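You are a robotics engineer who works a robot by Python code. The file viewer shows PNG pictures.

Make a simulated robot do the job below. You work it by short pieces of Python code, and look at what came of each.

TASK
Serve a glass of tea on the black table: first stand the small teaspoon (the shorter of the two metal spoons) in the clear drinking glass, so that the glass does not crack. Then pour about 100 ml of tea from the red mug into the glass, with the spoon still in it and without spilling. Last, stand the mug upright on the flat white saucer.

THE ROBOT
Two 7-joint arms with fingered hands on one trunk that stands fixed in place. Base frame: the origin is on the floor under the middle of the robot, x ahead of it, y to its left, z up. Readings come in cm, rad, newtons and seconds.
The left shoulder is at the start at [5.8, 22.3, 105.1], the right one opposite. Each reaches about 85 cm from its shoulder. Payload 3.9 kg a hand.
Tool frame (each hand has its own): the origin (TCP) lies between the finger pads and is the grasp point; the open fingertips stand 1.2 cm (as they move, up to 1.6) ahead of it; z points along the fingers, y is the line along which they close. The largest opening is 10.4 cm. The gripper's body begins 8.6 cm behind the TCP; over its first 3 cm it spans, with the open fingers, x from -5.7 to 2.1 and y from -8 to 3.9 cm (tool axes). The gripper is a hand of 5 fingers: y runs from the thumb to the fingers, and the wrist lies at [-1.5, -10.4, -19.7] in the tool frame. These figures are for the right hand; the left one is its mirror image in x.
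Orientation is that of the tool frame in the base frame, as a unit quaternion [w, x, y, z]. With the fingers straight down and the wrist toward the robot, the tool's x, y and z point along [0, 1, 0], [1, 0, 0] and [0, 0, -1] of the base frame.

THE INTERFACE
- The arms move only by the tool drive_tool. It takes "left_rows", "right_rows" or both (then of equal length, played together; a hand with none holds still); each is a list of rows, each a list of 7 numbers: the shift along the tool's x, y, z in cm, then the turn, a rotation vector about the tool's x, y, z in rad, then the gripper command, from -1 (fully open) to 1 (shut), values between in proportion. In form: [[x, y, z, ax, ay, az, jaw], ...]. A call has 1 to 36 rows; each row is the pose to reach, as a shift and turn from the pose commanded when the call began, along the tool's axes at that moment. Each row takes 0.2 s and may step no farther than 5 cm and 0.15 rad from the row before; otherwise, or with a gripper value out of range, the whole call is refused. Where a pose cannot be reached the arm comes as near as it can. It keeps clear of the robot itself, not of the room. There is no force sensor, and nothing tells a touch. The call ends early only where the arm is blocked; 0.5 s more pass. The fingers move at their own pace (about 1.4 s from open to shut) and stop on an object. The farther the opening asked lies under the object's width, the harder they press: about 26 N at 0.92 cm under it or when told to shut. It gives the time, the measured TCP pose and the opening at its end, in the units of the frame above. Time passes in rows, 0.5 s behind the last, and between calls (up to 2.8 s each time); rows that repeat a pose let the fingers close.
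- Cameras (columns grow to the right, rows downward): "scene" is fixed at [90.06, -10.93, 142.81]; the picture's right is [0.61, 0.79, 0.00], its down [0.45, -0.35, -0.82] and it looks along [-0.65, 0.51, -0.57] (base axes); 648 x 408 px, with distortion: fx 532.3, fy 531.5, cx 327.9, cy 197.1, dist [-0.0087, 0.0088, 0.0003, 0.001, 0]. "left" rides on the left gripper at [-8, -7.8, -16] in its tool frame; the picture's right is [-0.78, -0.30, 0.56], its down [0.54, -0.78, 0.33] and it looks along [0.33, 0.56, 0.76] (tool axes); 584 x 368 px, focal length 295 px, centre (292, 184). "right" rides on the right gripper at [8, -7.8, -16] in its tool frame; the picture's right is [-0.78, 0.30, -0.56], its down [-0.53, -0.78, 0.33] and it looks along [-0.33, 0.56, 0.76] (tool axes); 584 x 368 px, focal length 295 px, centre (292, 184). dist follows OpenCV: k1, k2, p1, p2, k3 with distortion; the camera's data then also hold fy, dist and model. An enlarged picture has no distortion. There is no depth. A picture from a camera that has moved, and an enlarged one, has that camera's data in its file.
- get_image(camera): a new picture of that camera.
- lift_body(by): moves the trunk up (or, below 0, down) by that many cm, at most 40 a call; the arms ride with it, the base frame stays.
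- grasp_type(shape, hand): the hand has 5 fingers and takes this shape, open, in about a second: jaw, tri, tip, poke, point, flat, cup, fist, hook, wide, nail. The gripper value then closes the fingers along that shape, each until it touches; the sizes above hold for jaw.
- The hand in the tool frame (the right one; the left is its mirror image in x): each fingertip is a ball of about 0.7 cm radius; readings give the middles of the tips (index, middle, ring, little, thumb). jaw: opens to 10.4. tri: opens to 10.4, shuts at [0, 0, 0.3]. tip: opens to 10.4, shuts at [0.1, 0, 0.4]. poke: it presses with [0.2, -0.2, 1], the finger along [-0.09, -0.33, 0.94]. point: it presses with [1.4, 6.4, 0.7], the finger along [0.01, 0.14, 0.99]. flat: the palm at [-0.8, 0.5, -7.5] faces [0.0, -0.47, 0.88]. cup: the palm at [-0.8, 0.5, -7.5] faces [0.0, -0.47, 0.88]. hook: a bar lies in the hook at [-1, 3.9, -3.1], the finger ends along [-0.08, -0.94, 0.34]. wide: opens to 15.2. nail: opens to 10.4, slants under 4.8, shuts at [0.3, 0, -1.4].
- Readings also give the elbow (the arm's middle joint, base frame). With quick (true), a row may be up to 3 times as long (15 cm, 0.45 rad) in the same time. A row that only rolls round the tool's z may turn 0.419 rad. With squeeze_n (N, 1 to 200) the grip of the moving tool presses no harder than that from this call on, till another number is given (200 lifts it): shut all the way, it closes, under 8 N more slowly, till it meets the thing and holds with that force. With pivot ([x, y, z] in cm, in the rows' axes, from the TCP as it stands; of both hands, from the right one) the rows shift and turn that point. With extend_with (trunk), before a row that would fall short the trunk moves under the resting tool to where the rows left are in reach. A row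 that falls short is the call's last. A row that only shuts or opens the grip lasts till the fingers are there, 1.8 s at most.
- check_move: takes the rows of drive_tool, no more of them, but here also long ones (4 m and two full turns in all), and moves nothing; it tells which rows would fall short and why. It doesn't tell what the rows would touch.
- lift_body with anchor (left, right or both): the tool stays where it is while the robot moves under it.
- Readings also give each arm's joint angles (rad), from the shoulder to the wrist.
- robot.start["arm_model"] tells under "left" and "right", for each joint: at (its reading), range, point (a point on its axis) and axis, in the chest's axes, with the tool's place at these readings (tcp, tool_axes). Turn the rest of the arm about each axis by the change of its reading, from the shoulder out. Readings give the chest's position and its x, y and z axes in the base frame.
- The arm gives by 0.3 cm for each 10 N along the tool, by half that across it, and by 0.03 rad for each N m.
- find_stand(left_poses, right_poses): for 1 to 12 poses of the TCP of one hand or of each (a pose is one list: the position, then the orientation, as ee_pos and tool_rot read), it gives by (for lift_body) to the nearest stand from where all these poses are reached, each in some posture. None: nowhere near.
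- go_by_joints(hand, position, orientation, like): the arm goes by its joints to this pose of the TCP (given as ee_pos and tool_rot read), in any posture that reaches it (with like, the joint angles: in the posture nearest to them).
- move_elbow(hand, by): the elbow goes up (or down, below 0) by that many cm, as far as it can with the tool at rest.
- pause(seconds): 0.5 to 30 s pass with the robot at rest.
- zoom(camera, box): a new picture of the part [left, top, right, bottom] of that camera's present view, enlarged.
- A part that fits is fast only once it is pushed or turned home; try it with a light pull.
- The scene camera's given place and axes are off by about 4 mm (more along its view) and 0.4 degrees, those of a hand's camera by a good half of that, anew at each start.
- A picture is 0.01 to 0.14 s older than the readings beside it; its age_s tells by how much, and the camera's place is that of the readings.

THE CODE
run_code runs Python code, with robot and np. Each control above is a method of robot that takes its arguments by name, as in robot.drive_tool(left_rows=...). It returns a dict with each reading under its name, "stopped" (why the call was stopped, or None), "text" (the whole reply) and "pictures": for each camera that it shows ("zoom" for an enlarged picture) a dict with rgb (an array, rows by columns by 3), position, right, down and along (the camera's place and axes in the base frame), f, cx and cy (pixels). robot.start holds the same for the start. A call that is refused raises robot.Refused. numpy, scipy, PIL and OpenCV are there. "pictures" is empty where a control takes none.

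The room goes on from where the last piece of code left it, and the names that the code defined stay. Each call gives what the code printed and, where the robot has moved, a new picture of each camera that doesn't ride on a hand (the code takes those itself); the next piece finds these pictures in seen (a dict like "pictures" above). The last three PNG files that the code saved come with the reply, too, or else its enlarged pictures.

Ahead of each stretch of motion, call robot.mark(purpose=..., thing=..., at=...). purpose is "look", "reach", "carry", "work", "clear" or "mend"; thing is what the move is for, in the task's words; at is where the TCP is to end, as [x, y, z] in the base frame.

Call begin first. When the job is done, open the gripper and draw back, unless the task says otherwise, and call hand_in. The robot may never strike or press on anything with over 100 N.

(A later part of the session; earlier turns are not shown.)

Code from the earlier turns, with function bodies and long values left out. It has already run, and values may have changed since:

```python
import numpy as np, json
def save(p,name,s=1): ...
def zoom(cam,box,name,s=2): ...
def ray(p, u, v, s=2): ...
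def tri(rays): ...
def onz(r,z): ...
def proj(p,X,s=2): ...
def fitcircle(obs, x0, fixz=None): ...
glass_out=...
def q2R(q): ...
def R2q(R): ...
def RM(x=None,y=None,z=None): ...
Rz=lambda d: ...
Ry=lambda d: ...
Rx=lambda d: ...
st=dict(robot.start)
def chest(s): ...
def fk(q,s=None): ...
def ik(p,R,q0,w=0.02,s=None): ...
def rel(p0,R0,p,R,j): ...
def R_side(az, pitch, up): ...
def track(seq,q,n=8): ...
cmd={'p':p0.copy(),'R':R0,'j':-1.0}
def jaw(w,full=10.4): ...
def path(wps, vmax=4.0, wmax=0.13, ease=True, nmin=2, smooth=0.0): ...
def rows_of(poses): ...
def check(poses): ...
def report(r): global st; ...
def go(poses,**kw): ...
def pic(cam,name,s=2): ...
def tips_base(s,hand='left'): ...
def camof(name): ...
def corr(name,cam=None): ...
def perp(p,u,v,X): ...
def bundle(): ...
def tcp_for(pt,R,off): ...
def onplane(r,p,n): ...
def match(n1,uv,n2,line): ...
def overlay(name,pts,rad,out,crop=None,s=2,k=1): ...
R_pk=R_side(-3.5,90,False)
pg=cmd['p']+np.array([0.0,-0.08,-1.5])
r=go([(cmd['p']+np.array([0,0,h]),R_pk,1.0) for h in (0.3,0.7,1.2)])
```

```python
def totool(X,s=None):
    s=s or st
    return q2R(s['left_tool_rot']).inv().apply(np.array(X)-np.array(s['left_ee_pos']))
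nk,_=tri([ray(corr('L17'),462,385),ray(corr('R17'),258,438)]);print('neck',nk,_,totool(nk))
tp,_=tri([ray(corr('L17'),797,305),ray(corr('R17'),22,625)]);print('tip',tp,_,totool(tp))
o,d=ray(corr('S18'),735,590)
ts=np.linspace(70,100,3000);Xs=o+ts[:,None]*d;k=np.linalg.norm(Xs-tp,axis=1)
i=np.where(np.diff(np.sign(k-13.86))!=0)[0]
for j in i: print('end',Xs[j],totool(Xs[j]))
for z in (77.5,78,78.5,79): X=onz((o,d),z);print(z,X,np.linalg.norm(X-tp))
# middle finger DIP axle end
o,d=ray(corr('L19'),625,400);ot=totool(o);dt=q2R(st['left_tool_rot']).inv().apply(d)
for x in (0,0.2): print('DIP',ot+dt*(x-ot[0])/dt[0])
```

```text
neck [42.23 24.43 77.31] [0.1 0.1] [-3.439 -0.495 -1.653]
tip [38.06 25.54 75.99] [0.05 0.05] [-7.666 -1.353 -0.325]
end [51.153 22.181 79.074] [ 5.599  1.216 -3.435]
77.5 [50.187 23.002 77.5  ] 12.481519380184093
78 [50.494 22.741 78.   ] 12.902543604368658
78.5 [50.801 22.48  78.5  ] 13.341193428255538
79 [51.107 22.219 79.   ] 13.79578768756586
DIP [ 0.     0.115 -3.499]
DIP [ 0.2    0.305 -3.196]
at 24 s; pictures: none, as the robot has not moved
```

```python
r=go([(cmd['p']+np.array([0,0,h]),R_pk,1.0) for h in (0.2,0.6,1.1,1.6,2.1,2.5)])
zoom('left',[230,140,490,320],'L20');zoom('right',[0,170,158,270],'R20');zoom('scene',[270,285,380,385],'S20')
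```

```text
t 25.4 stopped None pos [45.43 23.63 78.16] err [-0.19 -0.09  0.21] roterr [0.    0.002 0.001] open 0.03
 q [-0.967, 2.171, 0.775, 1.752, 2.468, -0.86, -1.403] elbow [24.44, 48.35, 111.39] chest [2.22, 0.18, 105.18]
 tips [[-0.44, 0.41, -1.27], [0.78, -0.34, -5.69], [2.48, -0.62, -6.42], [3.63, -0.56, -6.9], [-0.3, -0.7, -1.59]]
L20 (368, 584, 3) {'position': array([37.82, 31.85, 94.14]), 'right': array([-0.758,  0.344, -0.555]), 'down': array([ 0.581,  0.743, -0.332]), 'along': array([ 0.298, -0.574, -0.763]), 'f': 603.7, 'cx': 153.0, 'cy': 90.0, 'age_s': 0.051}
R20 (368, 584, 3) {'position': array([ 35.67,  13.45, 130.76]), 'right': array([ 0.299, -0.774,  0.558]), 'down': array([-0.778, -0.537, -0.327]), 'along': array([ 0.553, -0.337, -0.762]), 'f': 1086.7, 'cx': 1074.6, 'cy': 51.5, 'age_s': 0.027}
S20 (411, 648, 3) {'position': array([ 90.06, -10.93, 142.81]), 'right': array([0.614, 0.79 , 0.   ]), 'down': array([ 0.447, -0.348, -0.824]), 'along': array([-0.651,  0.506, -0.567]), 'f': 2178.9, 'cx': 336.0, 'cy': -360.4, 'age_s': 0.036}
at 25 s; pictures: scene, L20.png, R20.png, S20.png
```

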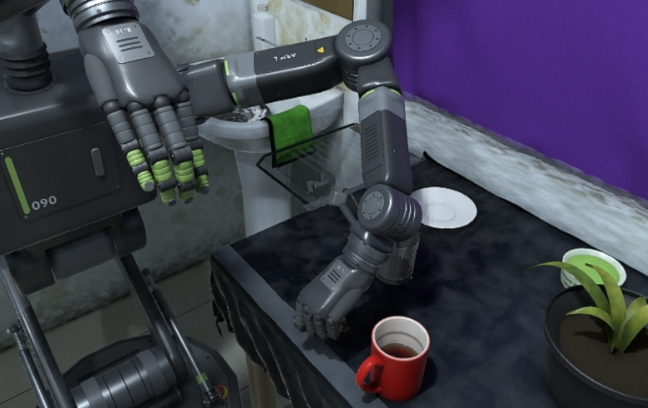

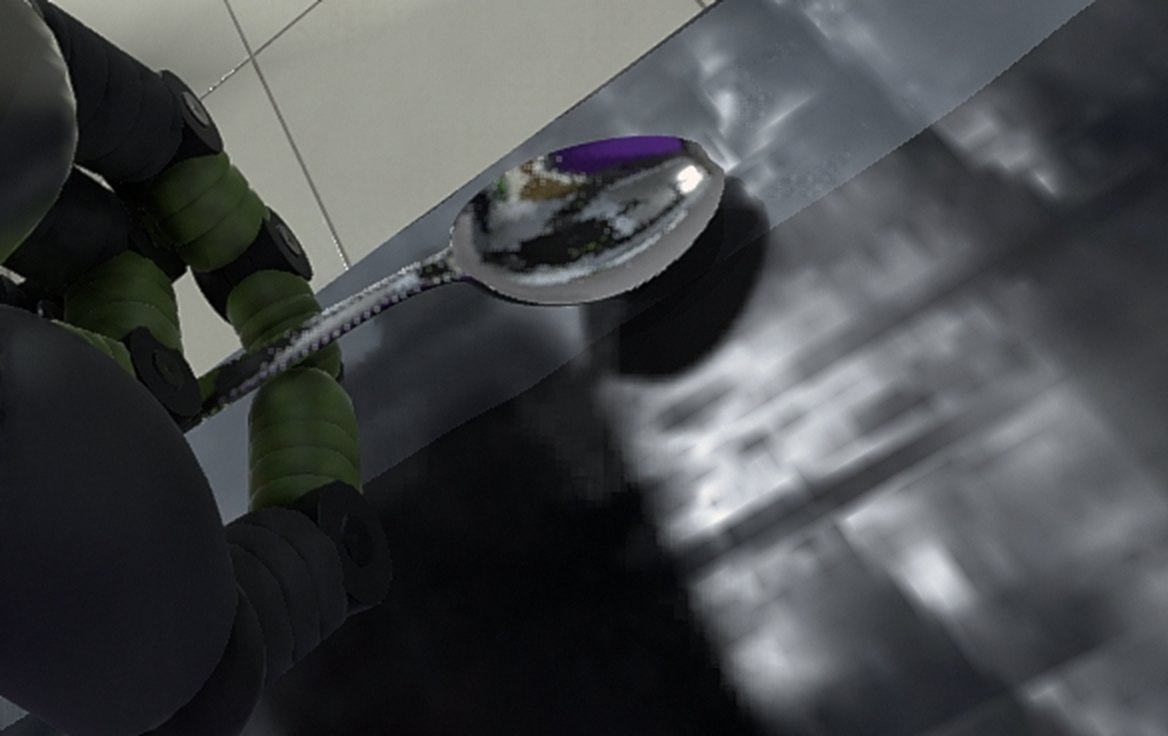

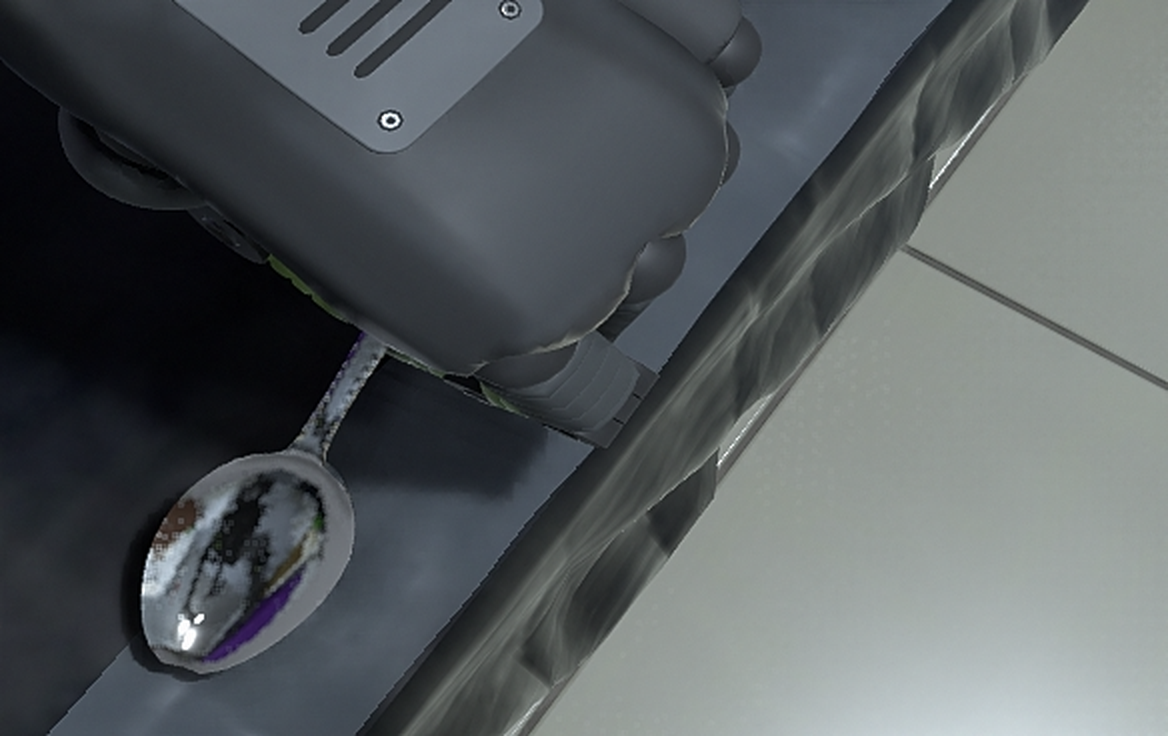

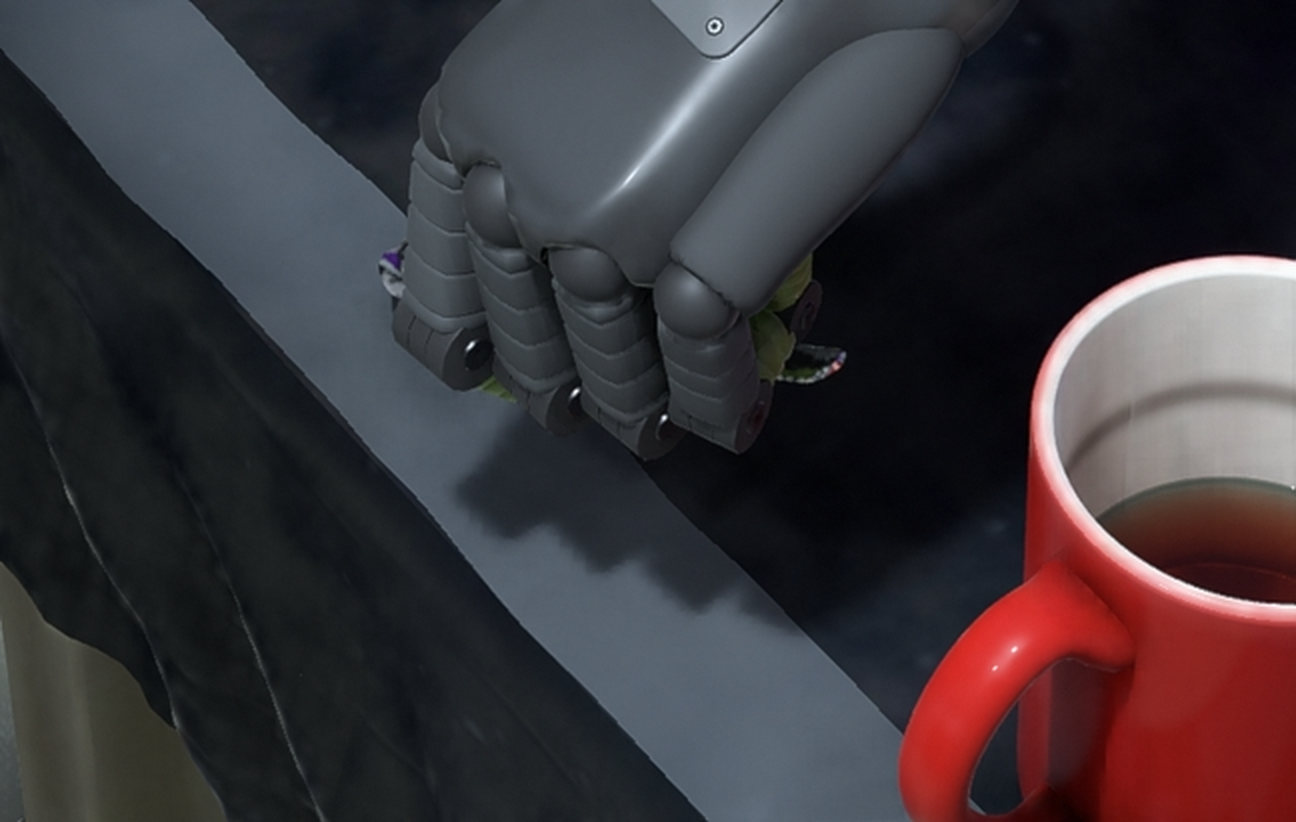

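```python
nk,_=tri([ray(corr('L20'),452,262),ray(corr('R20'),308,452)]);print('neck',nk,_,totool(nk))
tp,_=tri([ray(corr('L20'),714,162),ray(corr('R20'),178,664)]);print('tip',tp,_,totool(tp))
o,d=ray(corr('S20'),845,360)
Xs=o+ts[:,None]*d;k=np.linalg.norm(Xs-tp,axis=1)
for j in np.where(np.diff(np.sign(k-13.86))!=0)[0]: print('end',Xs[j],totool(Xs[j]))
```

```text
neck [42.17 23.32 79.03] [0.04 0.04] [-3.237  0.505 -0.864]
tip [38.39 23.1  76.44] [0.04 0.04] [-6.992  0.951  1.734]
end [50.49  24.375 83.08 ] [ 4.997 -1.046 -4.93 ]
at 25 s; pictures: none, as the robot has not moved
```

```python
r=robot.pause(seconds=1.5);report(r)
zoom('left',[230,140,490,320],'L21');zoom('right',[0,170,158,270],'R21');zoom('scene',[270,285,380,385],'S21')
```

```text
t 26.9 stopped None pos [45.53 23.68 78.18] err [-0.09 -0.04  0.23] roterr [0.    0.004 0.001] open 0.03
 q [-0.97, 2.171, 0.775, 1.751, 2.468, -0.86, -1.405] elbow [24.47, 48.23, 111.25] chest [2.23, 0.18, 105.18]
 tips [[-0.44, 0.41, -1.27], [0.79, -0.28, -5.39], [2.49, -0.61, -6.07], [3.68, -0.71, -6.77], [-0.16, -0.7, -1.48]]
L21 (368, 584, 3) {'position': array([37.97, 31.82, 94.12]), 'right': array([-0.758,  0.344, -0.555]), 'down': array([ 0.582,  0.742, -0.335]), 'along': array([ 0.296, -0.576, -0.762]), 'f': 603.7, 'cx': 153.0, 'cy': 90.0, 'age_s': 0.024}
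R21 (368, 584, 3) {'position': array([ 35.68,  13.45, 130.76]), 'right': array([ 0.299, -0.774,  0.558]), 'down': array([-0.778, -0.537, -0.327]), 'along': array([ 0.553, -0.336, -0.762]), 'f': 1086.7, 'cx': 1074.6, 'cy': 51.5, 'age_s': 0.032}
S21 (411, 648, 3) {'position': array([ 90.06, -10.93, 142.81]), 'right': array([0.614, 0.79 , 0.   ]), 'down': array([ 0.447, -0.348, -0.824]), 'along': array([-0.651,  0.506, -0.567]), 'f': 2178.9, 'cx': 336.0, 'cy': -360.4, 'age_s': 0.041}
at 27 s; pictures: scene, L21.png, R21.png, S21.png
```

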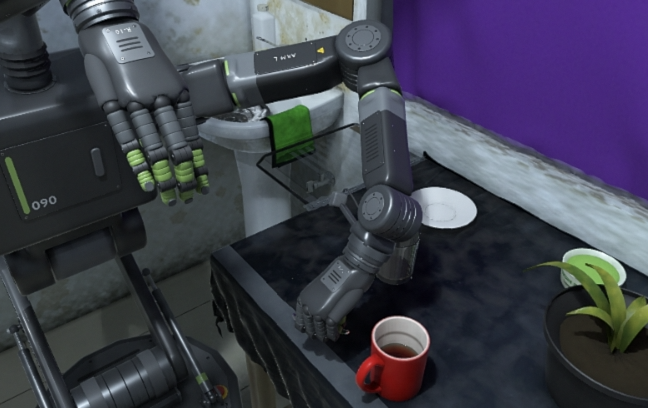

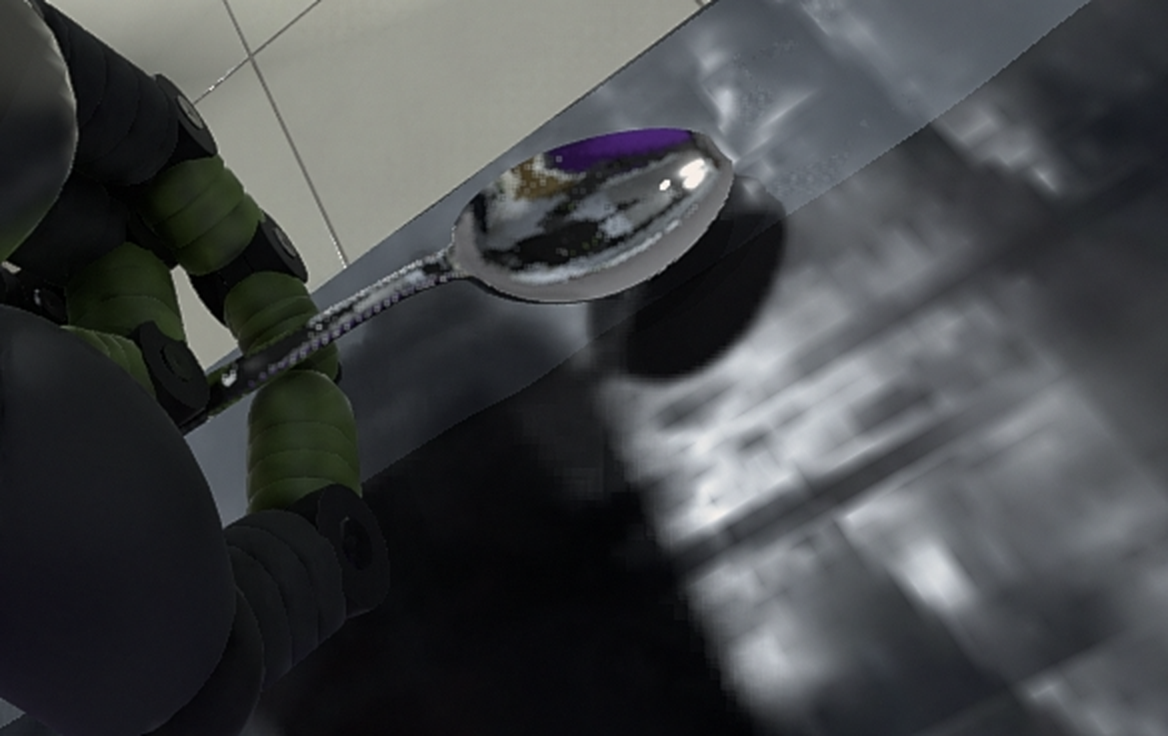

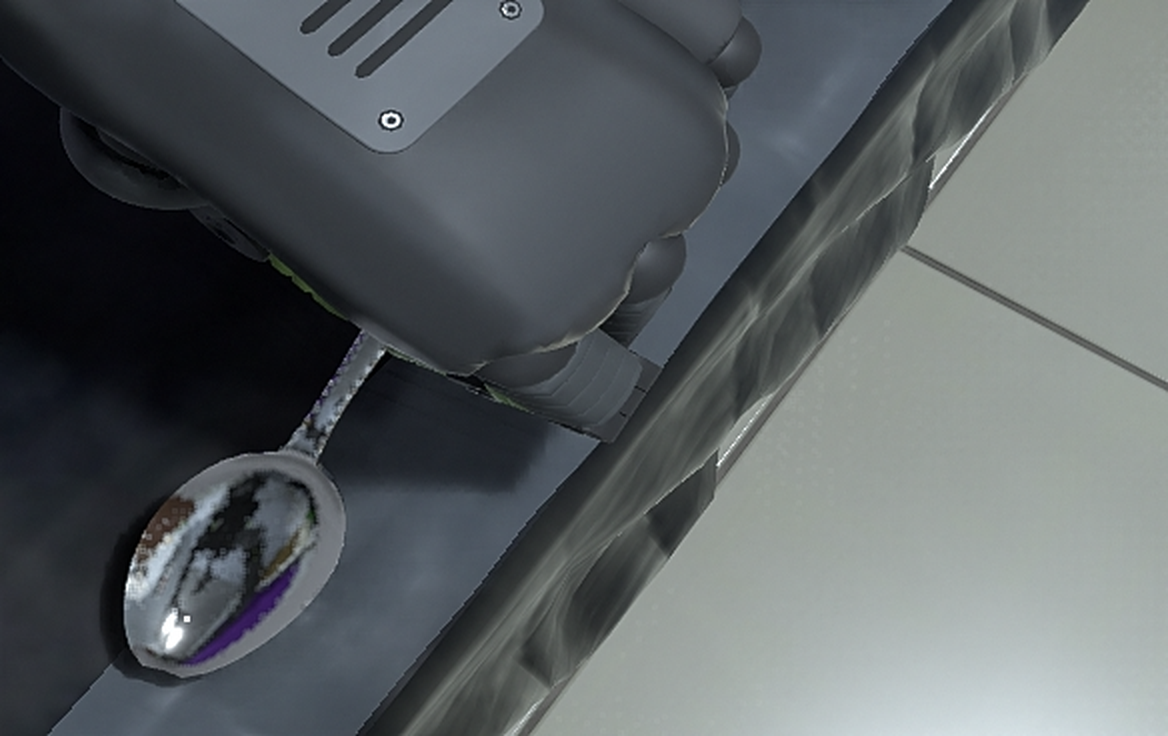

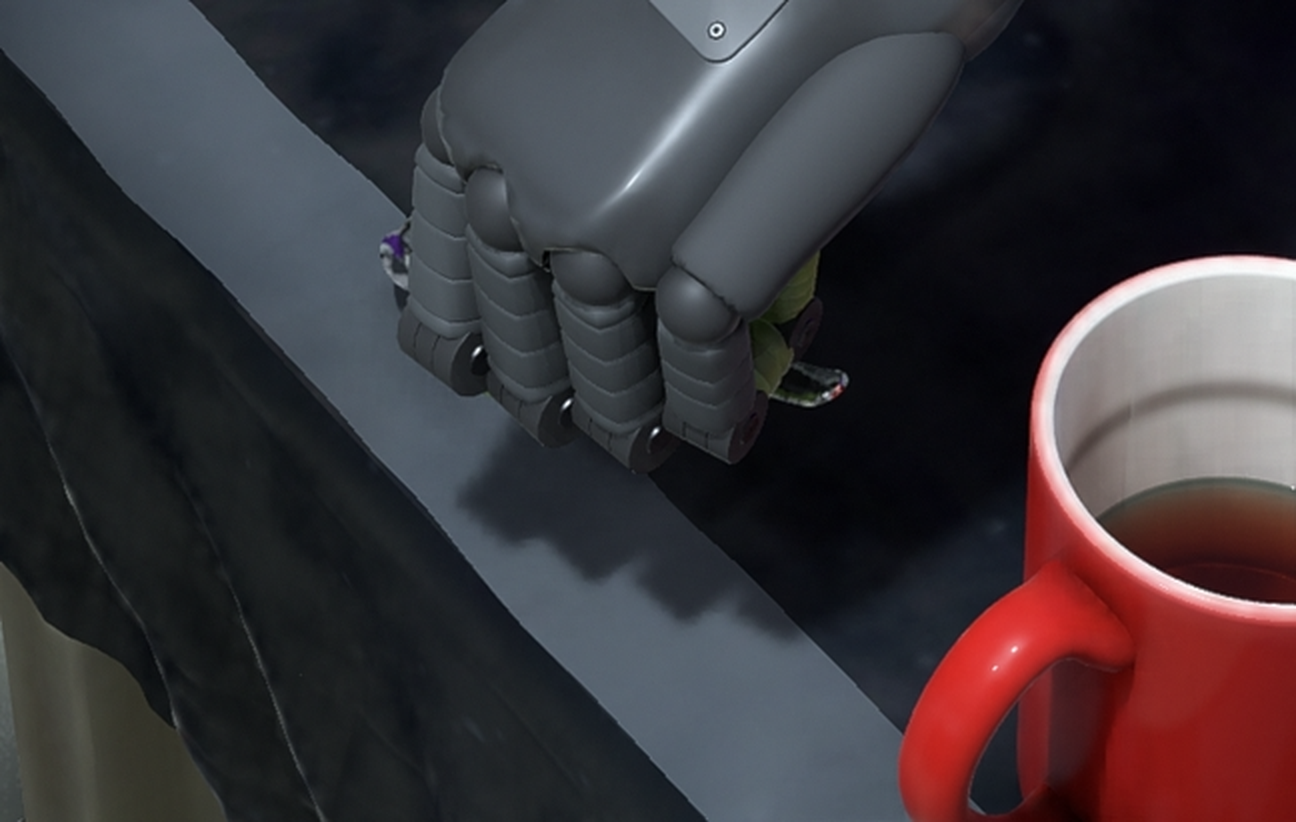

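```python
nk,_=tri([ray(corr('L21'),455,260),ray(corr('R21'),300,452)]);print('neck',nk,_,totool(nk))
tp,_=tri([ray(corr('L21'),722,152),ray(corr('R21'),158,667)]);print('tip',tp,_,totool(tp))
tip_t=totool(tp)
GL=np.array([40.02,44.22,84.55])
bias=np.array([0.15,0.07,-0.2])
pe=tcp_for(GL+[-1.0,0,1.7],R_pk,tip_t)+bias
print(pe)
ps=path([([45.8,28,83.0],R_pk,1),([45.9,36,88.2],R_pk,1),(pe,R_pk,1)],vmax=1.8,smooth=2)
print(len(ps))
fin=R_side(-3.5,45,False)
check(ps+[(tcp_for(GL+[-1.5,0,-6],fin,tip_t),fin,1)])
r=go(ps)
zoom('left',[230,110,530,330],'L22');zoom('scene',[340,180,480,300],'S22')
```

```text
neck [42.13 23.38 79.29] [0.01 0.01] [-3.38   0.503 -1.096]
tip [38.26 23.22 76.97] [0.01 0.01] [-7.224  0.895  1.239]
[46.436 44.742 87.289]
16
every row is in reach
left fingertips at the last pose, as now bent (base frame): [[41.4, 44.5, 85.3], [39.4, 45.3, 89.1], [40.1, 45.5, 90.8], [40.6, 45.6, 92.1], [41.5, 45.6, 85.6]]
t 30.6 stopped None pos [46.34 44.85 87.55] err [-0.1   0.11  0.26] roterr [0.    0.004 0.001] open 0.03
 q [-0.794, 1.967, 0.778, 1.253, 2.496, -1.513, -1.728] elbow [18.54, 51.93, 111.21] chest [2.23, 0.19, 105.09]
 tips [[-0.44, 0.41, -1.27], [0.79, -0.28, -5.39], [2.49, -0.61, -6.07], [3.68, -0.71, -6.77], [-0.16, -0.7, -1.48]]
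L22 (368, 584, 3) {'position': array([ 38.73,  53.12, 103.56]), 'right': array([-0.757,  0.343, -0.555]), 'down': array([ 0.581,  0.742, -0.334]), 'along': array([ 0.297, -0.576, -0.762]), 'f': 494.0, 'cx': 144.8, 'cy': 123.8, 'age_s': 0.038}
S22 (411, 648, 3) {'position': array([ 90.06, -10.93, 142.81]), 'right': array([0.614, 0.79 , 0.   ]), 'down': array([ 0.447, -0.348, -0.824]), 'along': array([-0.651,  0.506, -0.567]), 'f': 1818.2, 'cx': 43.5, 'cy': 58.4, 'age_s': 0.055}
at 31 s; pictures: scene, L22.png, S22.png
```

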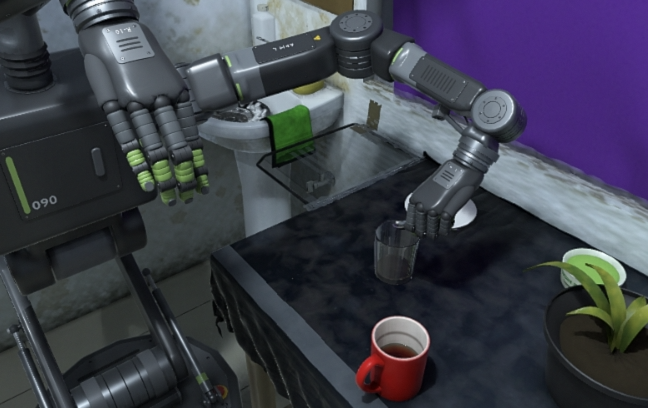

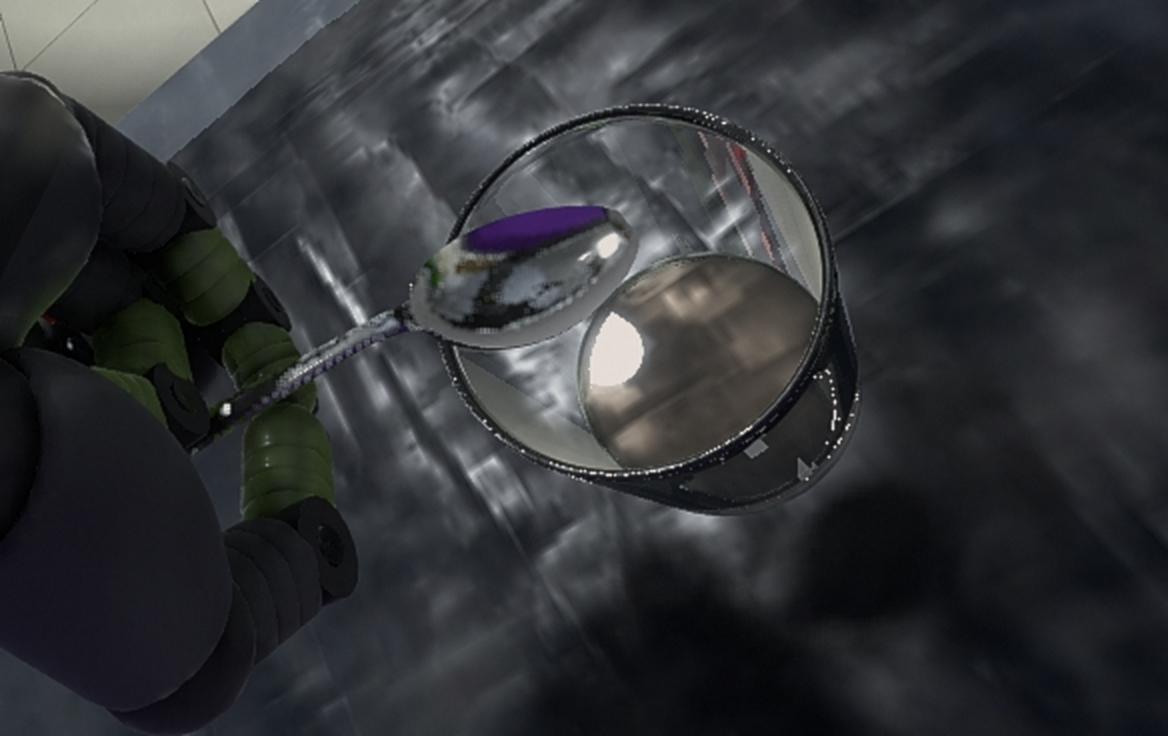

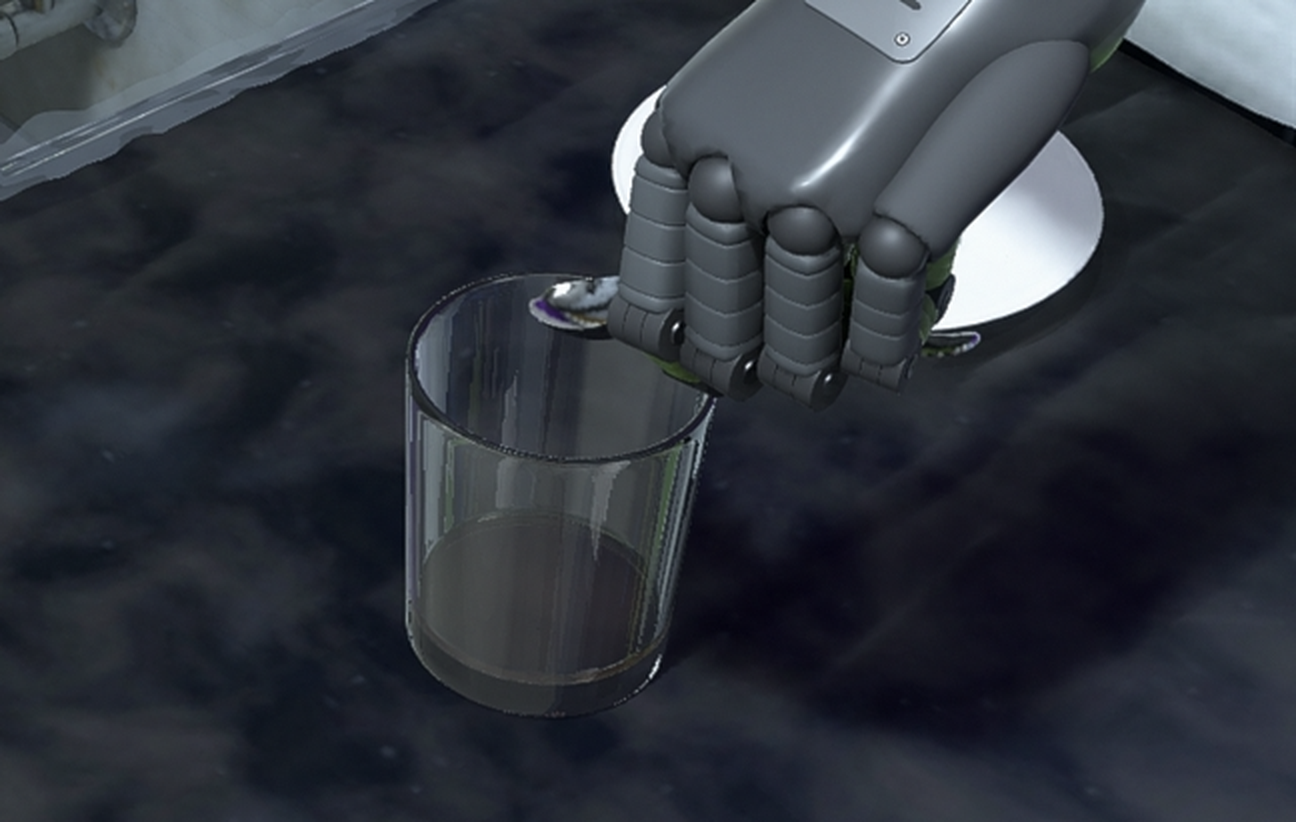

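```python
g22=[(500,165),(570,120),(655,104),(750,130),(810,195),(836,290),(815,370),(750,447),(640,480),(540,465),(470,410),(440,345)]
print(fitcircle([(corr('L22'),g22),(corr('s_glass'),glass_out['s_glass']),(corr('l_glass'),glass_out['l_glass'])],[40,44,84.5,4]))
print(fitcircle([(corr('L22'),g22)],[40,44,84.5,4],84.55))
# inner floor
fl={'L22':[(580,375),(595,315),(640,270),(700,253),(770,265),(815,300),(595,435),(625,467)],'l_glass':[(440,425),(470,340),(550,278),(640,256),(740,280),(810,340),(455,510),(510,578)]}
print('floor',fitcircle([(corr(k),v) for k,v in fl.items()]+[(corr('s_glass'),[(447,590),(500,643),(580,670),(650,676),(720,662),(790,610)])],[40,44,76.6,3.4]))
for z in (76.3,76.6,76.9):
    for k,v in fl.items(): print(z,k,fitcircle([(corr(k),v)],[40,44,76.6,3.4],z))
tp,_=tri([ray(corr('L22'),630,223),ray(corr('S22'),531,307)]);print('tip',tp,_,totool(tp))
```

```text
(array([40.02, 44.32, 84.47,  4.  ]), np.float64(0.084))
(array([40.02, 44.47, 84.5 ,  3.99]), np.float64(0.038))
floor (array([40.07, 44.24, 76.56,  3.32]), np.float64(0.062))
76.3 L22 (array([ 40.05,  44.16, 173.63,   3.33]), np.float64(0.021))
76.3 l_glass (array([40.26, 44.26, 76.6 ,  3.29]), np.float64(0.023))
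76.6 L22 (array([40.04, 44.26, 77.35,  3.29]), np.float64(0.021))
76.6 l_glass (array([40.18, 44.25, 76.6 ,  3.27]), np.float64(0.023))
76.9 L22 (array([ 40.02,  44.36, -20.42,   3.26]), np.float64(0.021))
76.9 l_glass (array([40.1 , 44.23, 76.6 ,  3.25]), np.float64(0.023))
tip [38.96 44.14 85.81] [0.1 0.1] [-7.317  1.151  1.769]
at 31 s; pictures: none, as the robot has not moved
```

```python
GL=np.array([40.04,44.28,84.52])
Ft=np.array([-0.3,0,-1.4]);bias=np.array([0.1,-0.05,-0.22])
wp=[]
for a,u,h in [(10,4.8,3.6),(20,3.7,2.7),(33,2.4,1.7),(45,1.3,0.95)]:
    R=R_side(-3.5,90-a,False);p=tcp_for(GL+[u,0.35,h],R,Ft);print(a,(p+R.apply(totool(tp))-GL).round(2))
    wp.append((p+bias,R,1))
robot.mark(purpose='carry',thing='small teaspoon',at=(wp[-1][0]-bias).tolist())
ps=path(wp,vmax=1.5,wmax=0.09,smooth=1)
r=go(ps)
zoom('left',[230,110,530,330],'L23');zoom('scene',[340,180,480,300],'S23')
print(tips_base(st)[[0,4]]-GL)
```

```text
10 [-1.62 -0.41 -0.74]
20 [-1.87 -0.46 -2.68]
33 [-1.82 -0.54 -4.78]
45 [-1.49 -0.63 -6.25]
t 33.3 stopped None pos [42.46 44.37 84.7 ] err [-0.18 -0.14  0.23] roterr [ 0.003  0.001 -0.003] open 0.03
 q [-0.583, 1.222, 0.848, 1.843, 2.131, -1.101, -2.058] elbow [0.27, 53.57, 96.47] chest [2.06, 0.24, 105.3]
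 tips [[-0.52, 0.28, -1.4], [0.77, -0.26, -5.61], [2.53, -0.49, -6.3], [3.52, -0.63, -6.8], [-0.35, -0.69, -1.47]]
L23 (368, 584, 3) {'position': array([26.  , 53.19, 90.22]), 'right': array([-0.136,  0.306, -0.942]), 'down': array([0.663, 0.735, 0.143]), 'along': array([ 0.736, -0.605, -0.303]), 'f': 494.0, 'cx': 144.8, 'cy': 123.8, 'age_s': 0.048}
S23 (411, 648, 3) {'position': array([ 90.06, -10.93, 142.81]), 'right': array([0.614, 0.79 , 0.   ]), 'down': array([ 0.447, -0.348, -0.824]), 'along': array([-0.651,  0.506, -0.567]), 'f': 1818.2, 'cx': 43.5, 'cy': 58.4, 'age_s': 0.032}
[[ 1.048 -0.104  0.803]
 [ 1.181  0.859  0.976]]
at 33 s; pictures: scene, L23.png, S23.png
```

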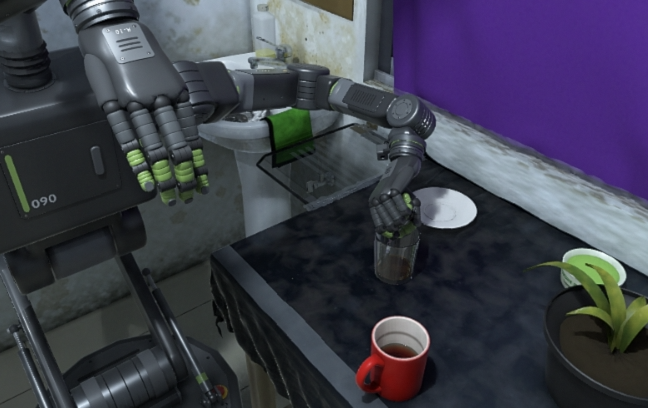

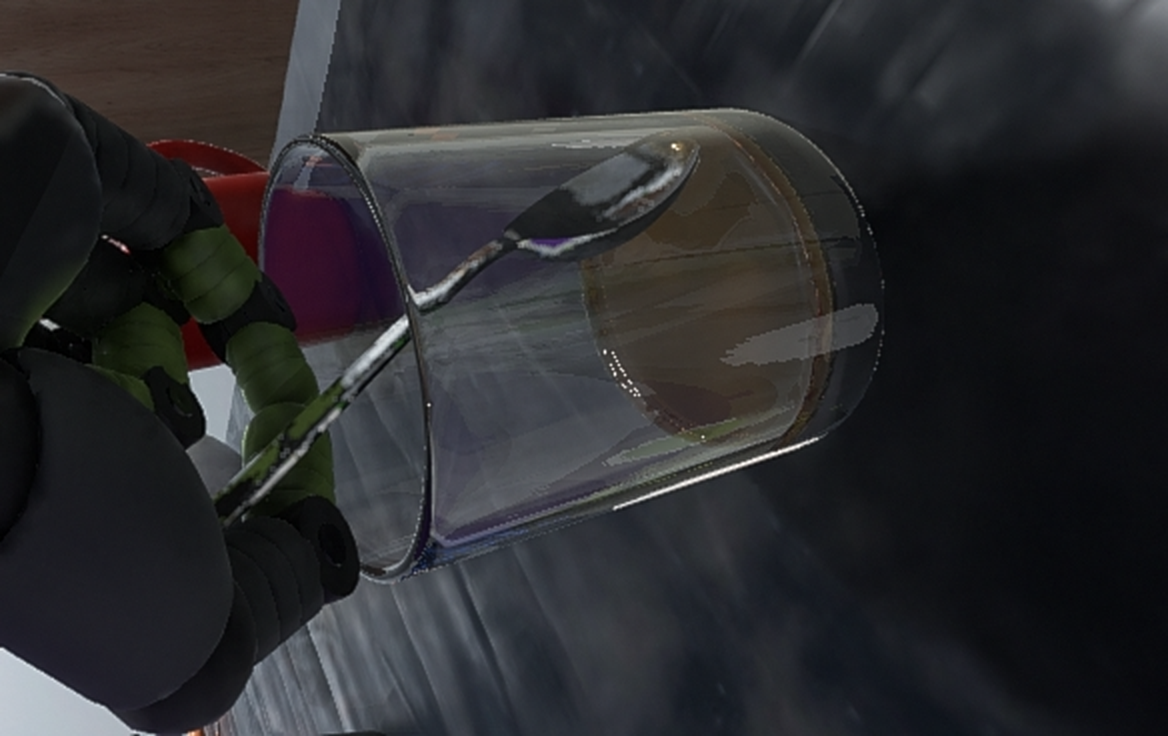

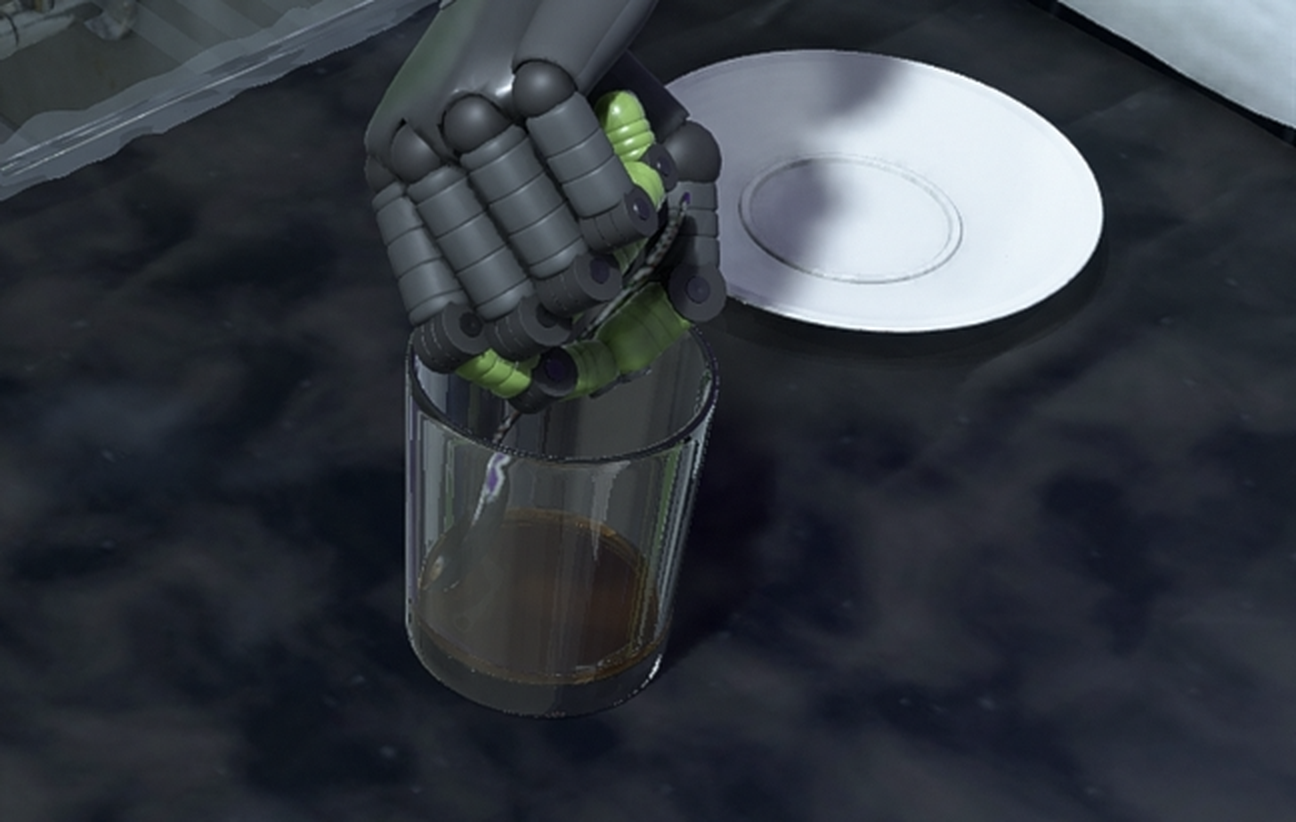

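```python
tp,_=tri([ray(corr('L23'),697,147),ray(corr('S23'),428,590)]);print('tip',tp-GL,_,totool(tp))
nk,_=tri([ray(corr('L23'),510,240),ray(corr('S23'),500,458)]);print('neck',nk-GL,_,totool(nk))
o,d=ray(corr('S23'),686,195)
ts=np.linspace(70,110,4000);Xs=o+ts[:,None]*d;k=np.linalg.norm(Xs-tp,axis=1)
for j in np.where(np.diff(np.sign(k-13.86))!=0)[0]: print('end',Xs[j]-GL,totool(Xs[j]),proj(corr('L23'),Xs[j]))
sl=np.array([(585,332),(620,300),(660,255),(686,200)],float)
for uv in [(330,405),(280,455),(225,505)]:
    X,e_=match('L23',uv,'S23',sl);print(uv,X-GL,e_,totool(X))
```

```text
tip [-2.24 -1.93 -8.15] [0.09 0.09] [-9.079  2.335  2.702]
neck [-1.42 -0.75 -3.59] [0.12 0.12] [-5.336  1.093 -0.   ]
end [0.666 3.152 4.413] [ 1.606 -2.955 -4.366] [[120.339 604.485]]
end [-5.221 10.113 -1.976] [-7.392 -9.51  -4.291] [[1051.762  920.175]]
(330, 405) [-0.34  1.11  0.45] 0.0 [-1.807 -0.843 -2.18 ]
(280, 455) [0.16 1.56 1.42] 0.0 [-0.79  -1.326 -2.534]
(225, 505) [0.59 2.   2.45] 0.0 [ 0.22  -1.795 -2.98 ]
at 33 s; pictures: none, as the robot has not moved
```

```python
p=cmd['p'].copy();R=cmd['R']
robot.mark(purpose='clear',thing='small teaspoon',at=(p+[-5,3,8]).tolist())
ps=[(p+d,R,jaw(w)) for d,w in [([0,0.3,0.15],1.0),([0,0.8,0.3],2.0),([0,1.3,0.45],3.0),([-0.2,1.8,0.6],3.7),([-0.7,2.2,0.9],3.7),([-1.5,2.5,1.6],3.7),([-2.5,2.7,2.9],3.7),([-3.5,2.9,4.7],3.7),([-4.4,3,6.6],3.7),([-5,3,8],3.7)]]
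r=go(ps)
pic('left','L24');zoom('scene',[340,180,480,300],'S24')
```

```text
t 36.0 stopped None pos [37.38 47.45 92.6 ] err [-0.26 -0.06  0.13] roterr [ 0.001  0.001 -0.004] open 3.69
 q [-0.571, 1.134, 1.18, 1.855, 2.135, -1.422, -1.915] elbow [-1.89, 52.69, 95.04] chest [2.03, 0.24, 105.35]
 tips [[-0.18, 2.6, -1.4], [0.82, -0.43, -4.8], [2.46, -0.68, -5.54], [3.64, -0.89, -6.22], [-0.16, -2.66, -1.55]]
S24 (411, 648, 3) {'position': array([ 90.06, -10.93, 142.81]), 'right': array([0.614, 0.79 , 0.   ]), 'down': array([ 0.447, -0.348, -0.824]), 'along': array([-0.651,  0.506, -0.567]), 'f': 1818.2, 'cx': 43.5, 'cy': 58.4, 'age_s': 0.026}
at 36 s; pictures: scene, L24.png, S24.png
```

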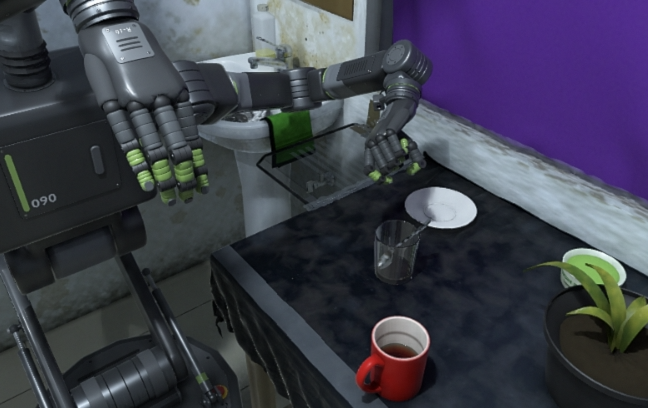

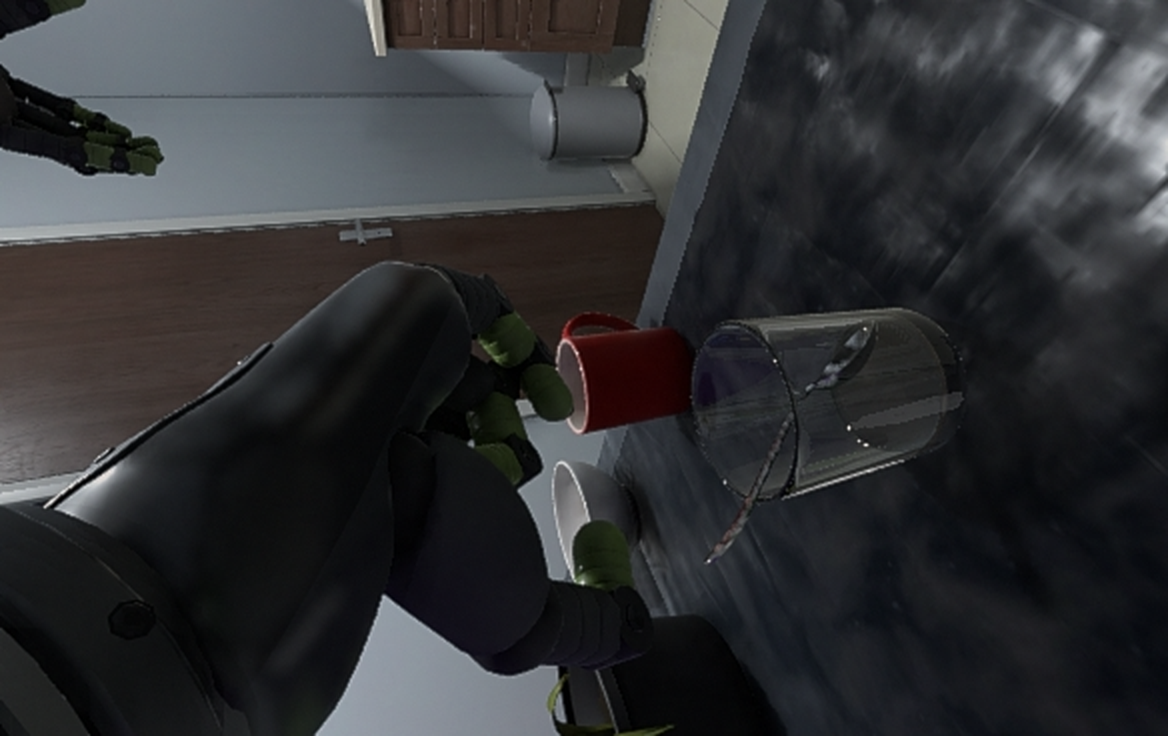

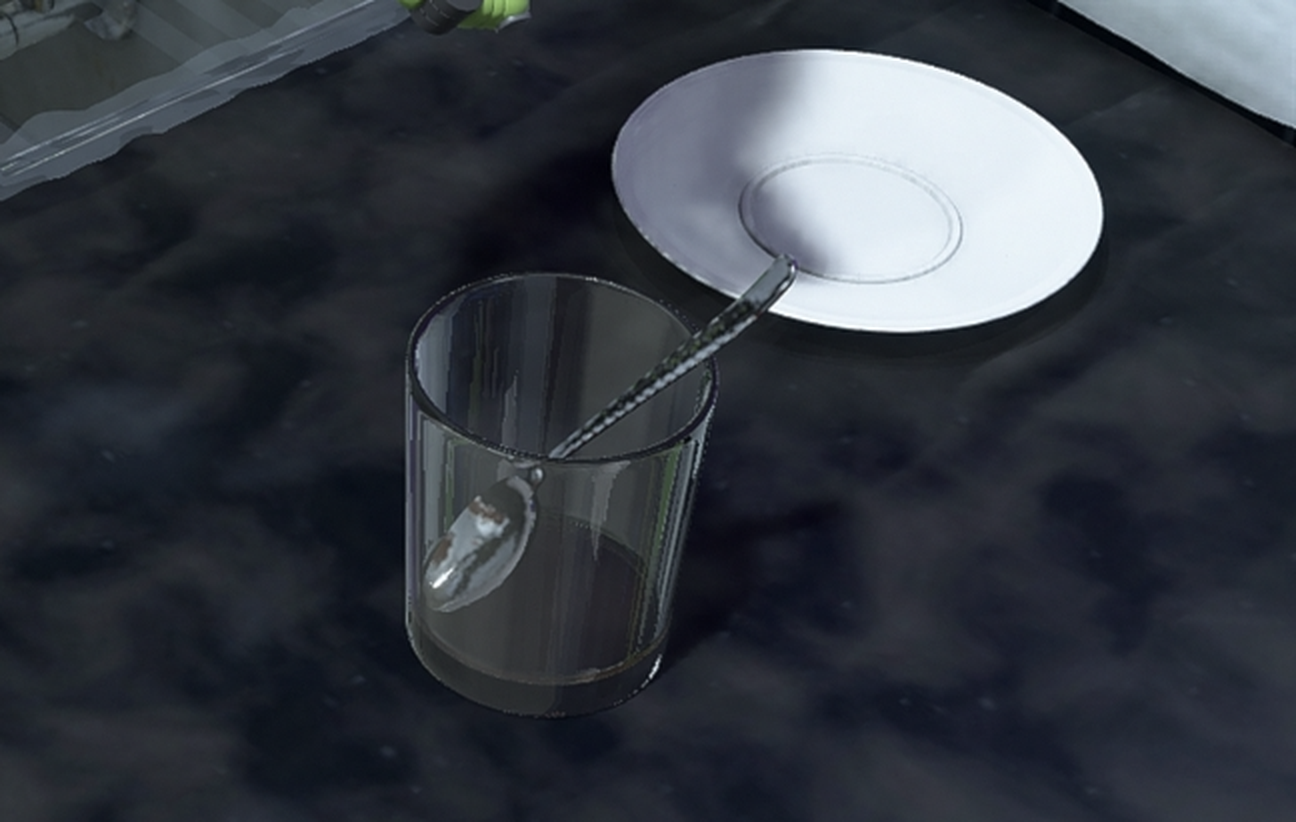

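```python
print('spoon top',tri([ray(corr('L24'),708,561),ray(corr('S24'),792,257)]))
zoom('left',[265,140,365,230],'L25');zoom('right',[20,80,160,175],'R25');zoom('scene',[335,305,455,408],'S25')
```

```text
spoon top (array([42.94, 49.09, 87.5 ]), array([0.06, 0.06]))
L25 (368, 584, 3) {'position': array([20.98, 56.14, 98.25]), 'right': array([-0.136,  0.304, -0.943]), 'down': array([0.662, 0.736, 0.142]), 'along': array([ 0.737, -0.605, -0.301]), 'f': 1207.4, 'cx': 198.0, 'cy': 179.9, 'age_s': 0.041}
R25 (368, 584, 3) {'position': array([ 35.62,  13.46, 130.77]), 'right': array([ 0.299, -0.774,  0.558]), 'down': array([-0.778, -0.537, -0.328]), 'along': array([ 0.553, -0.336, -0.762]), 'f': 1143.9, 'cx': 1074.5, 'cy': 402.9, 'age_s': 0.05}
S25 (411, 648, 3) {'position': array([ 90.06, -10.93, 142.81]), 'right': array([0.614, 0.79 , 0.   ]), 'down': array([ 0.447, -0.348, -0.824]), 'along': array([-0.651,  0.506, -0.567]), 'f': 2115.5, 'cx': 57.5, 'cy': -429.6, 'age_s': 0.026}
at 36 s; pictures: L25.png, R25.png, S25.png
```

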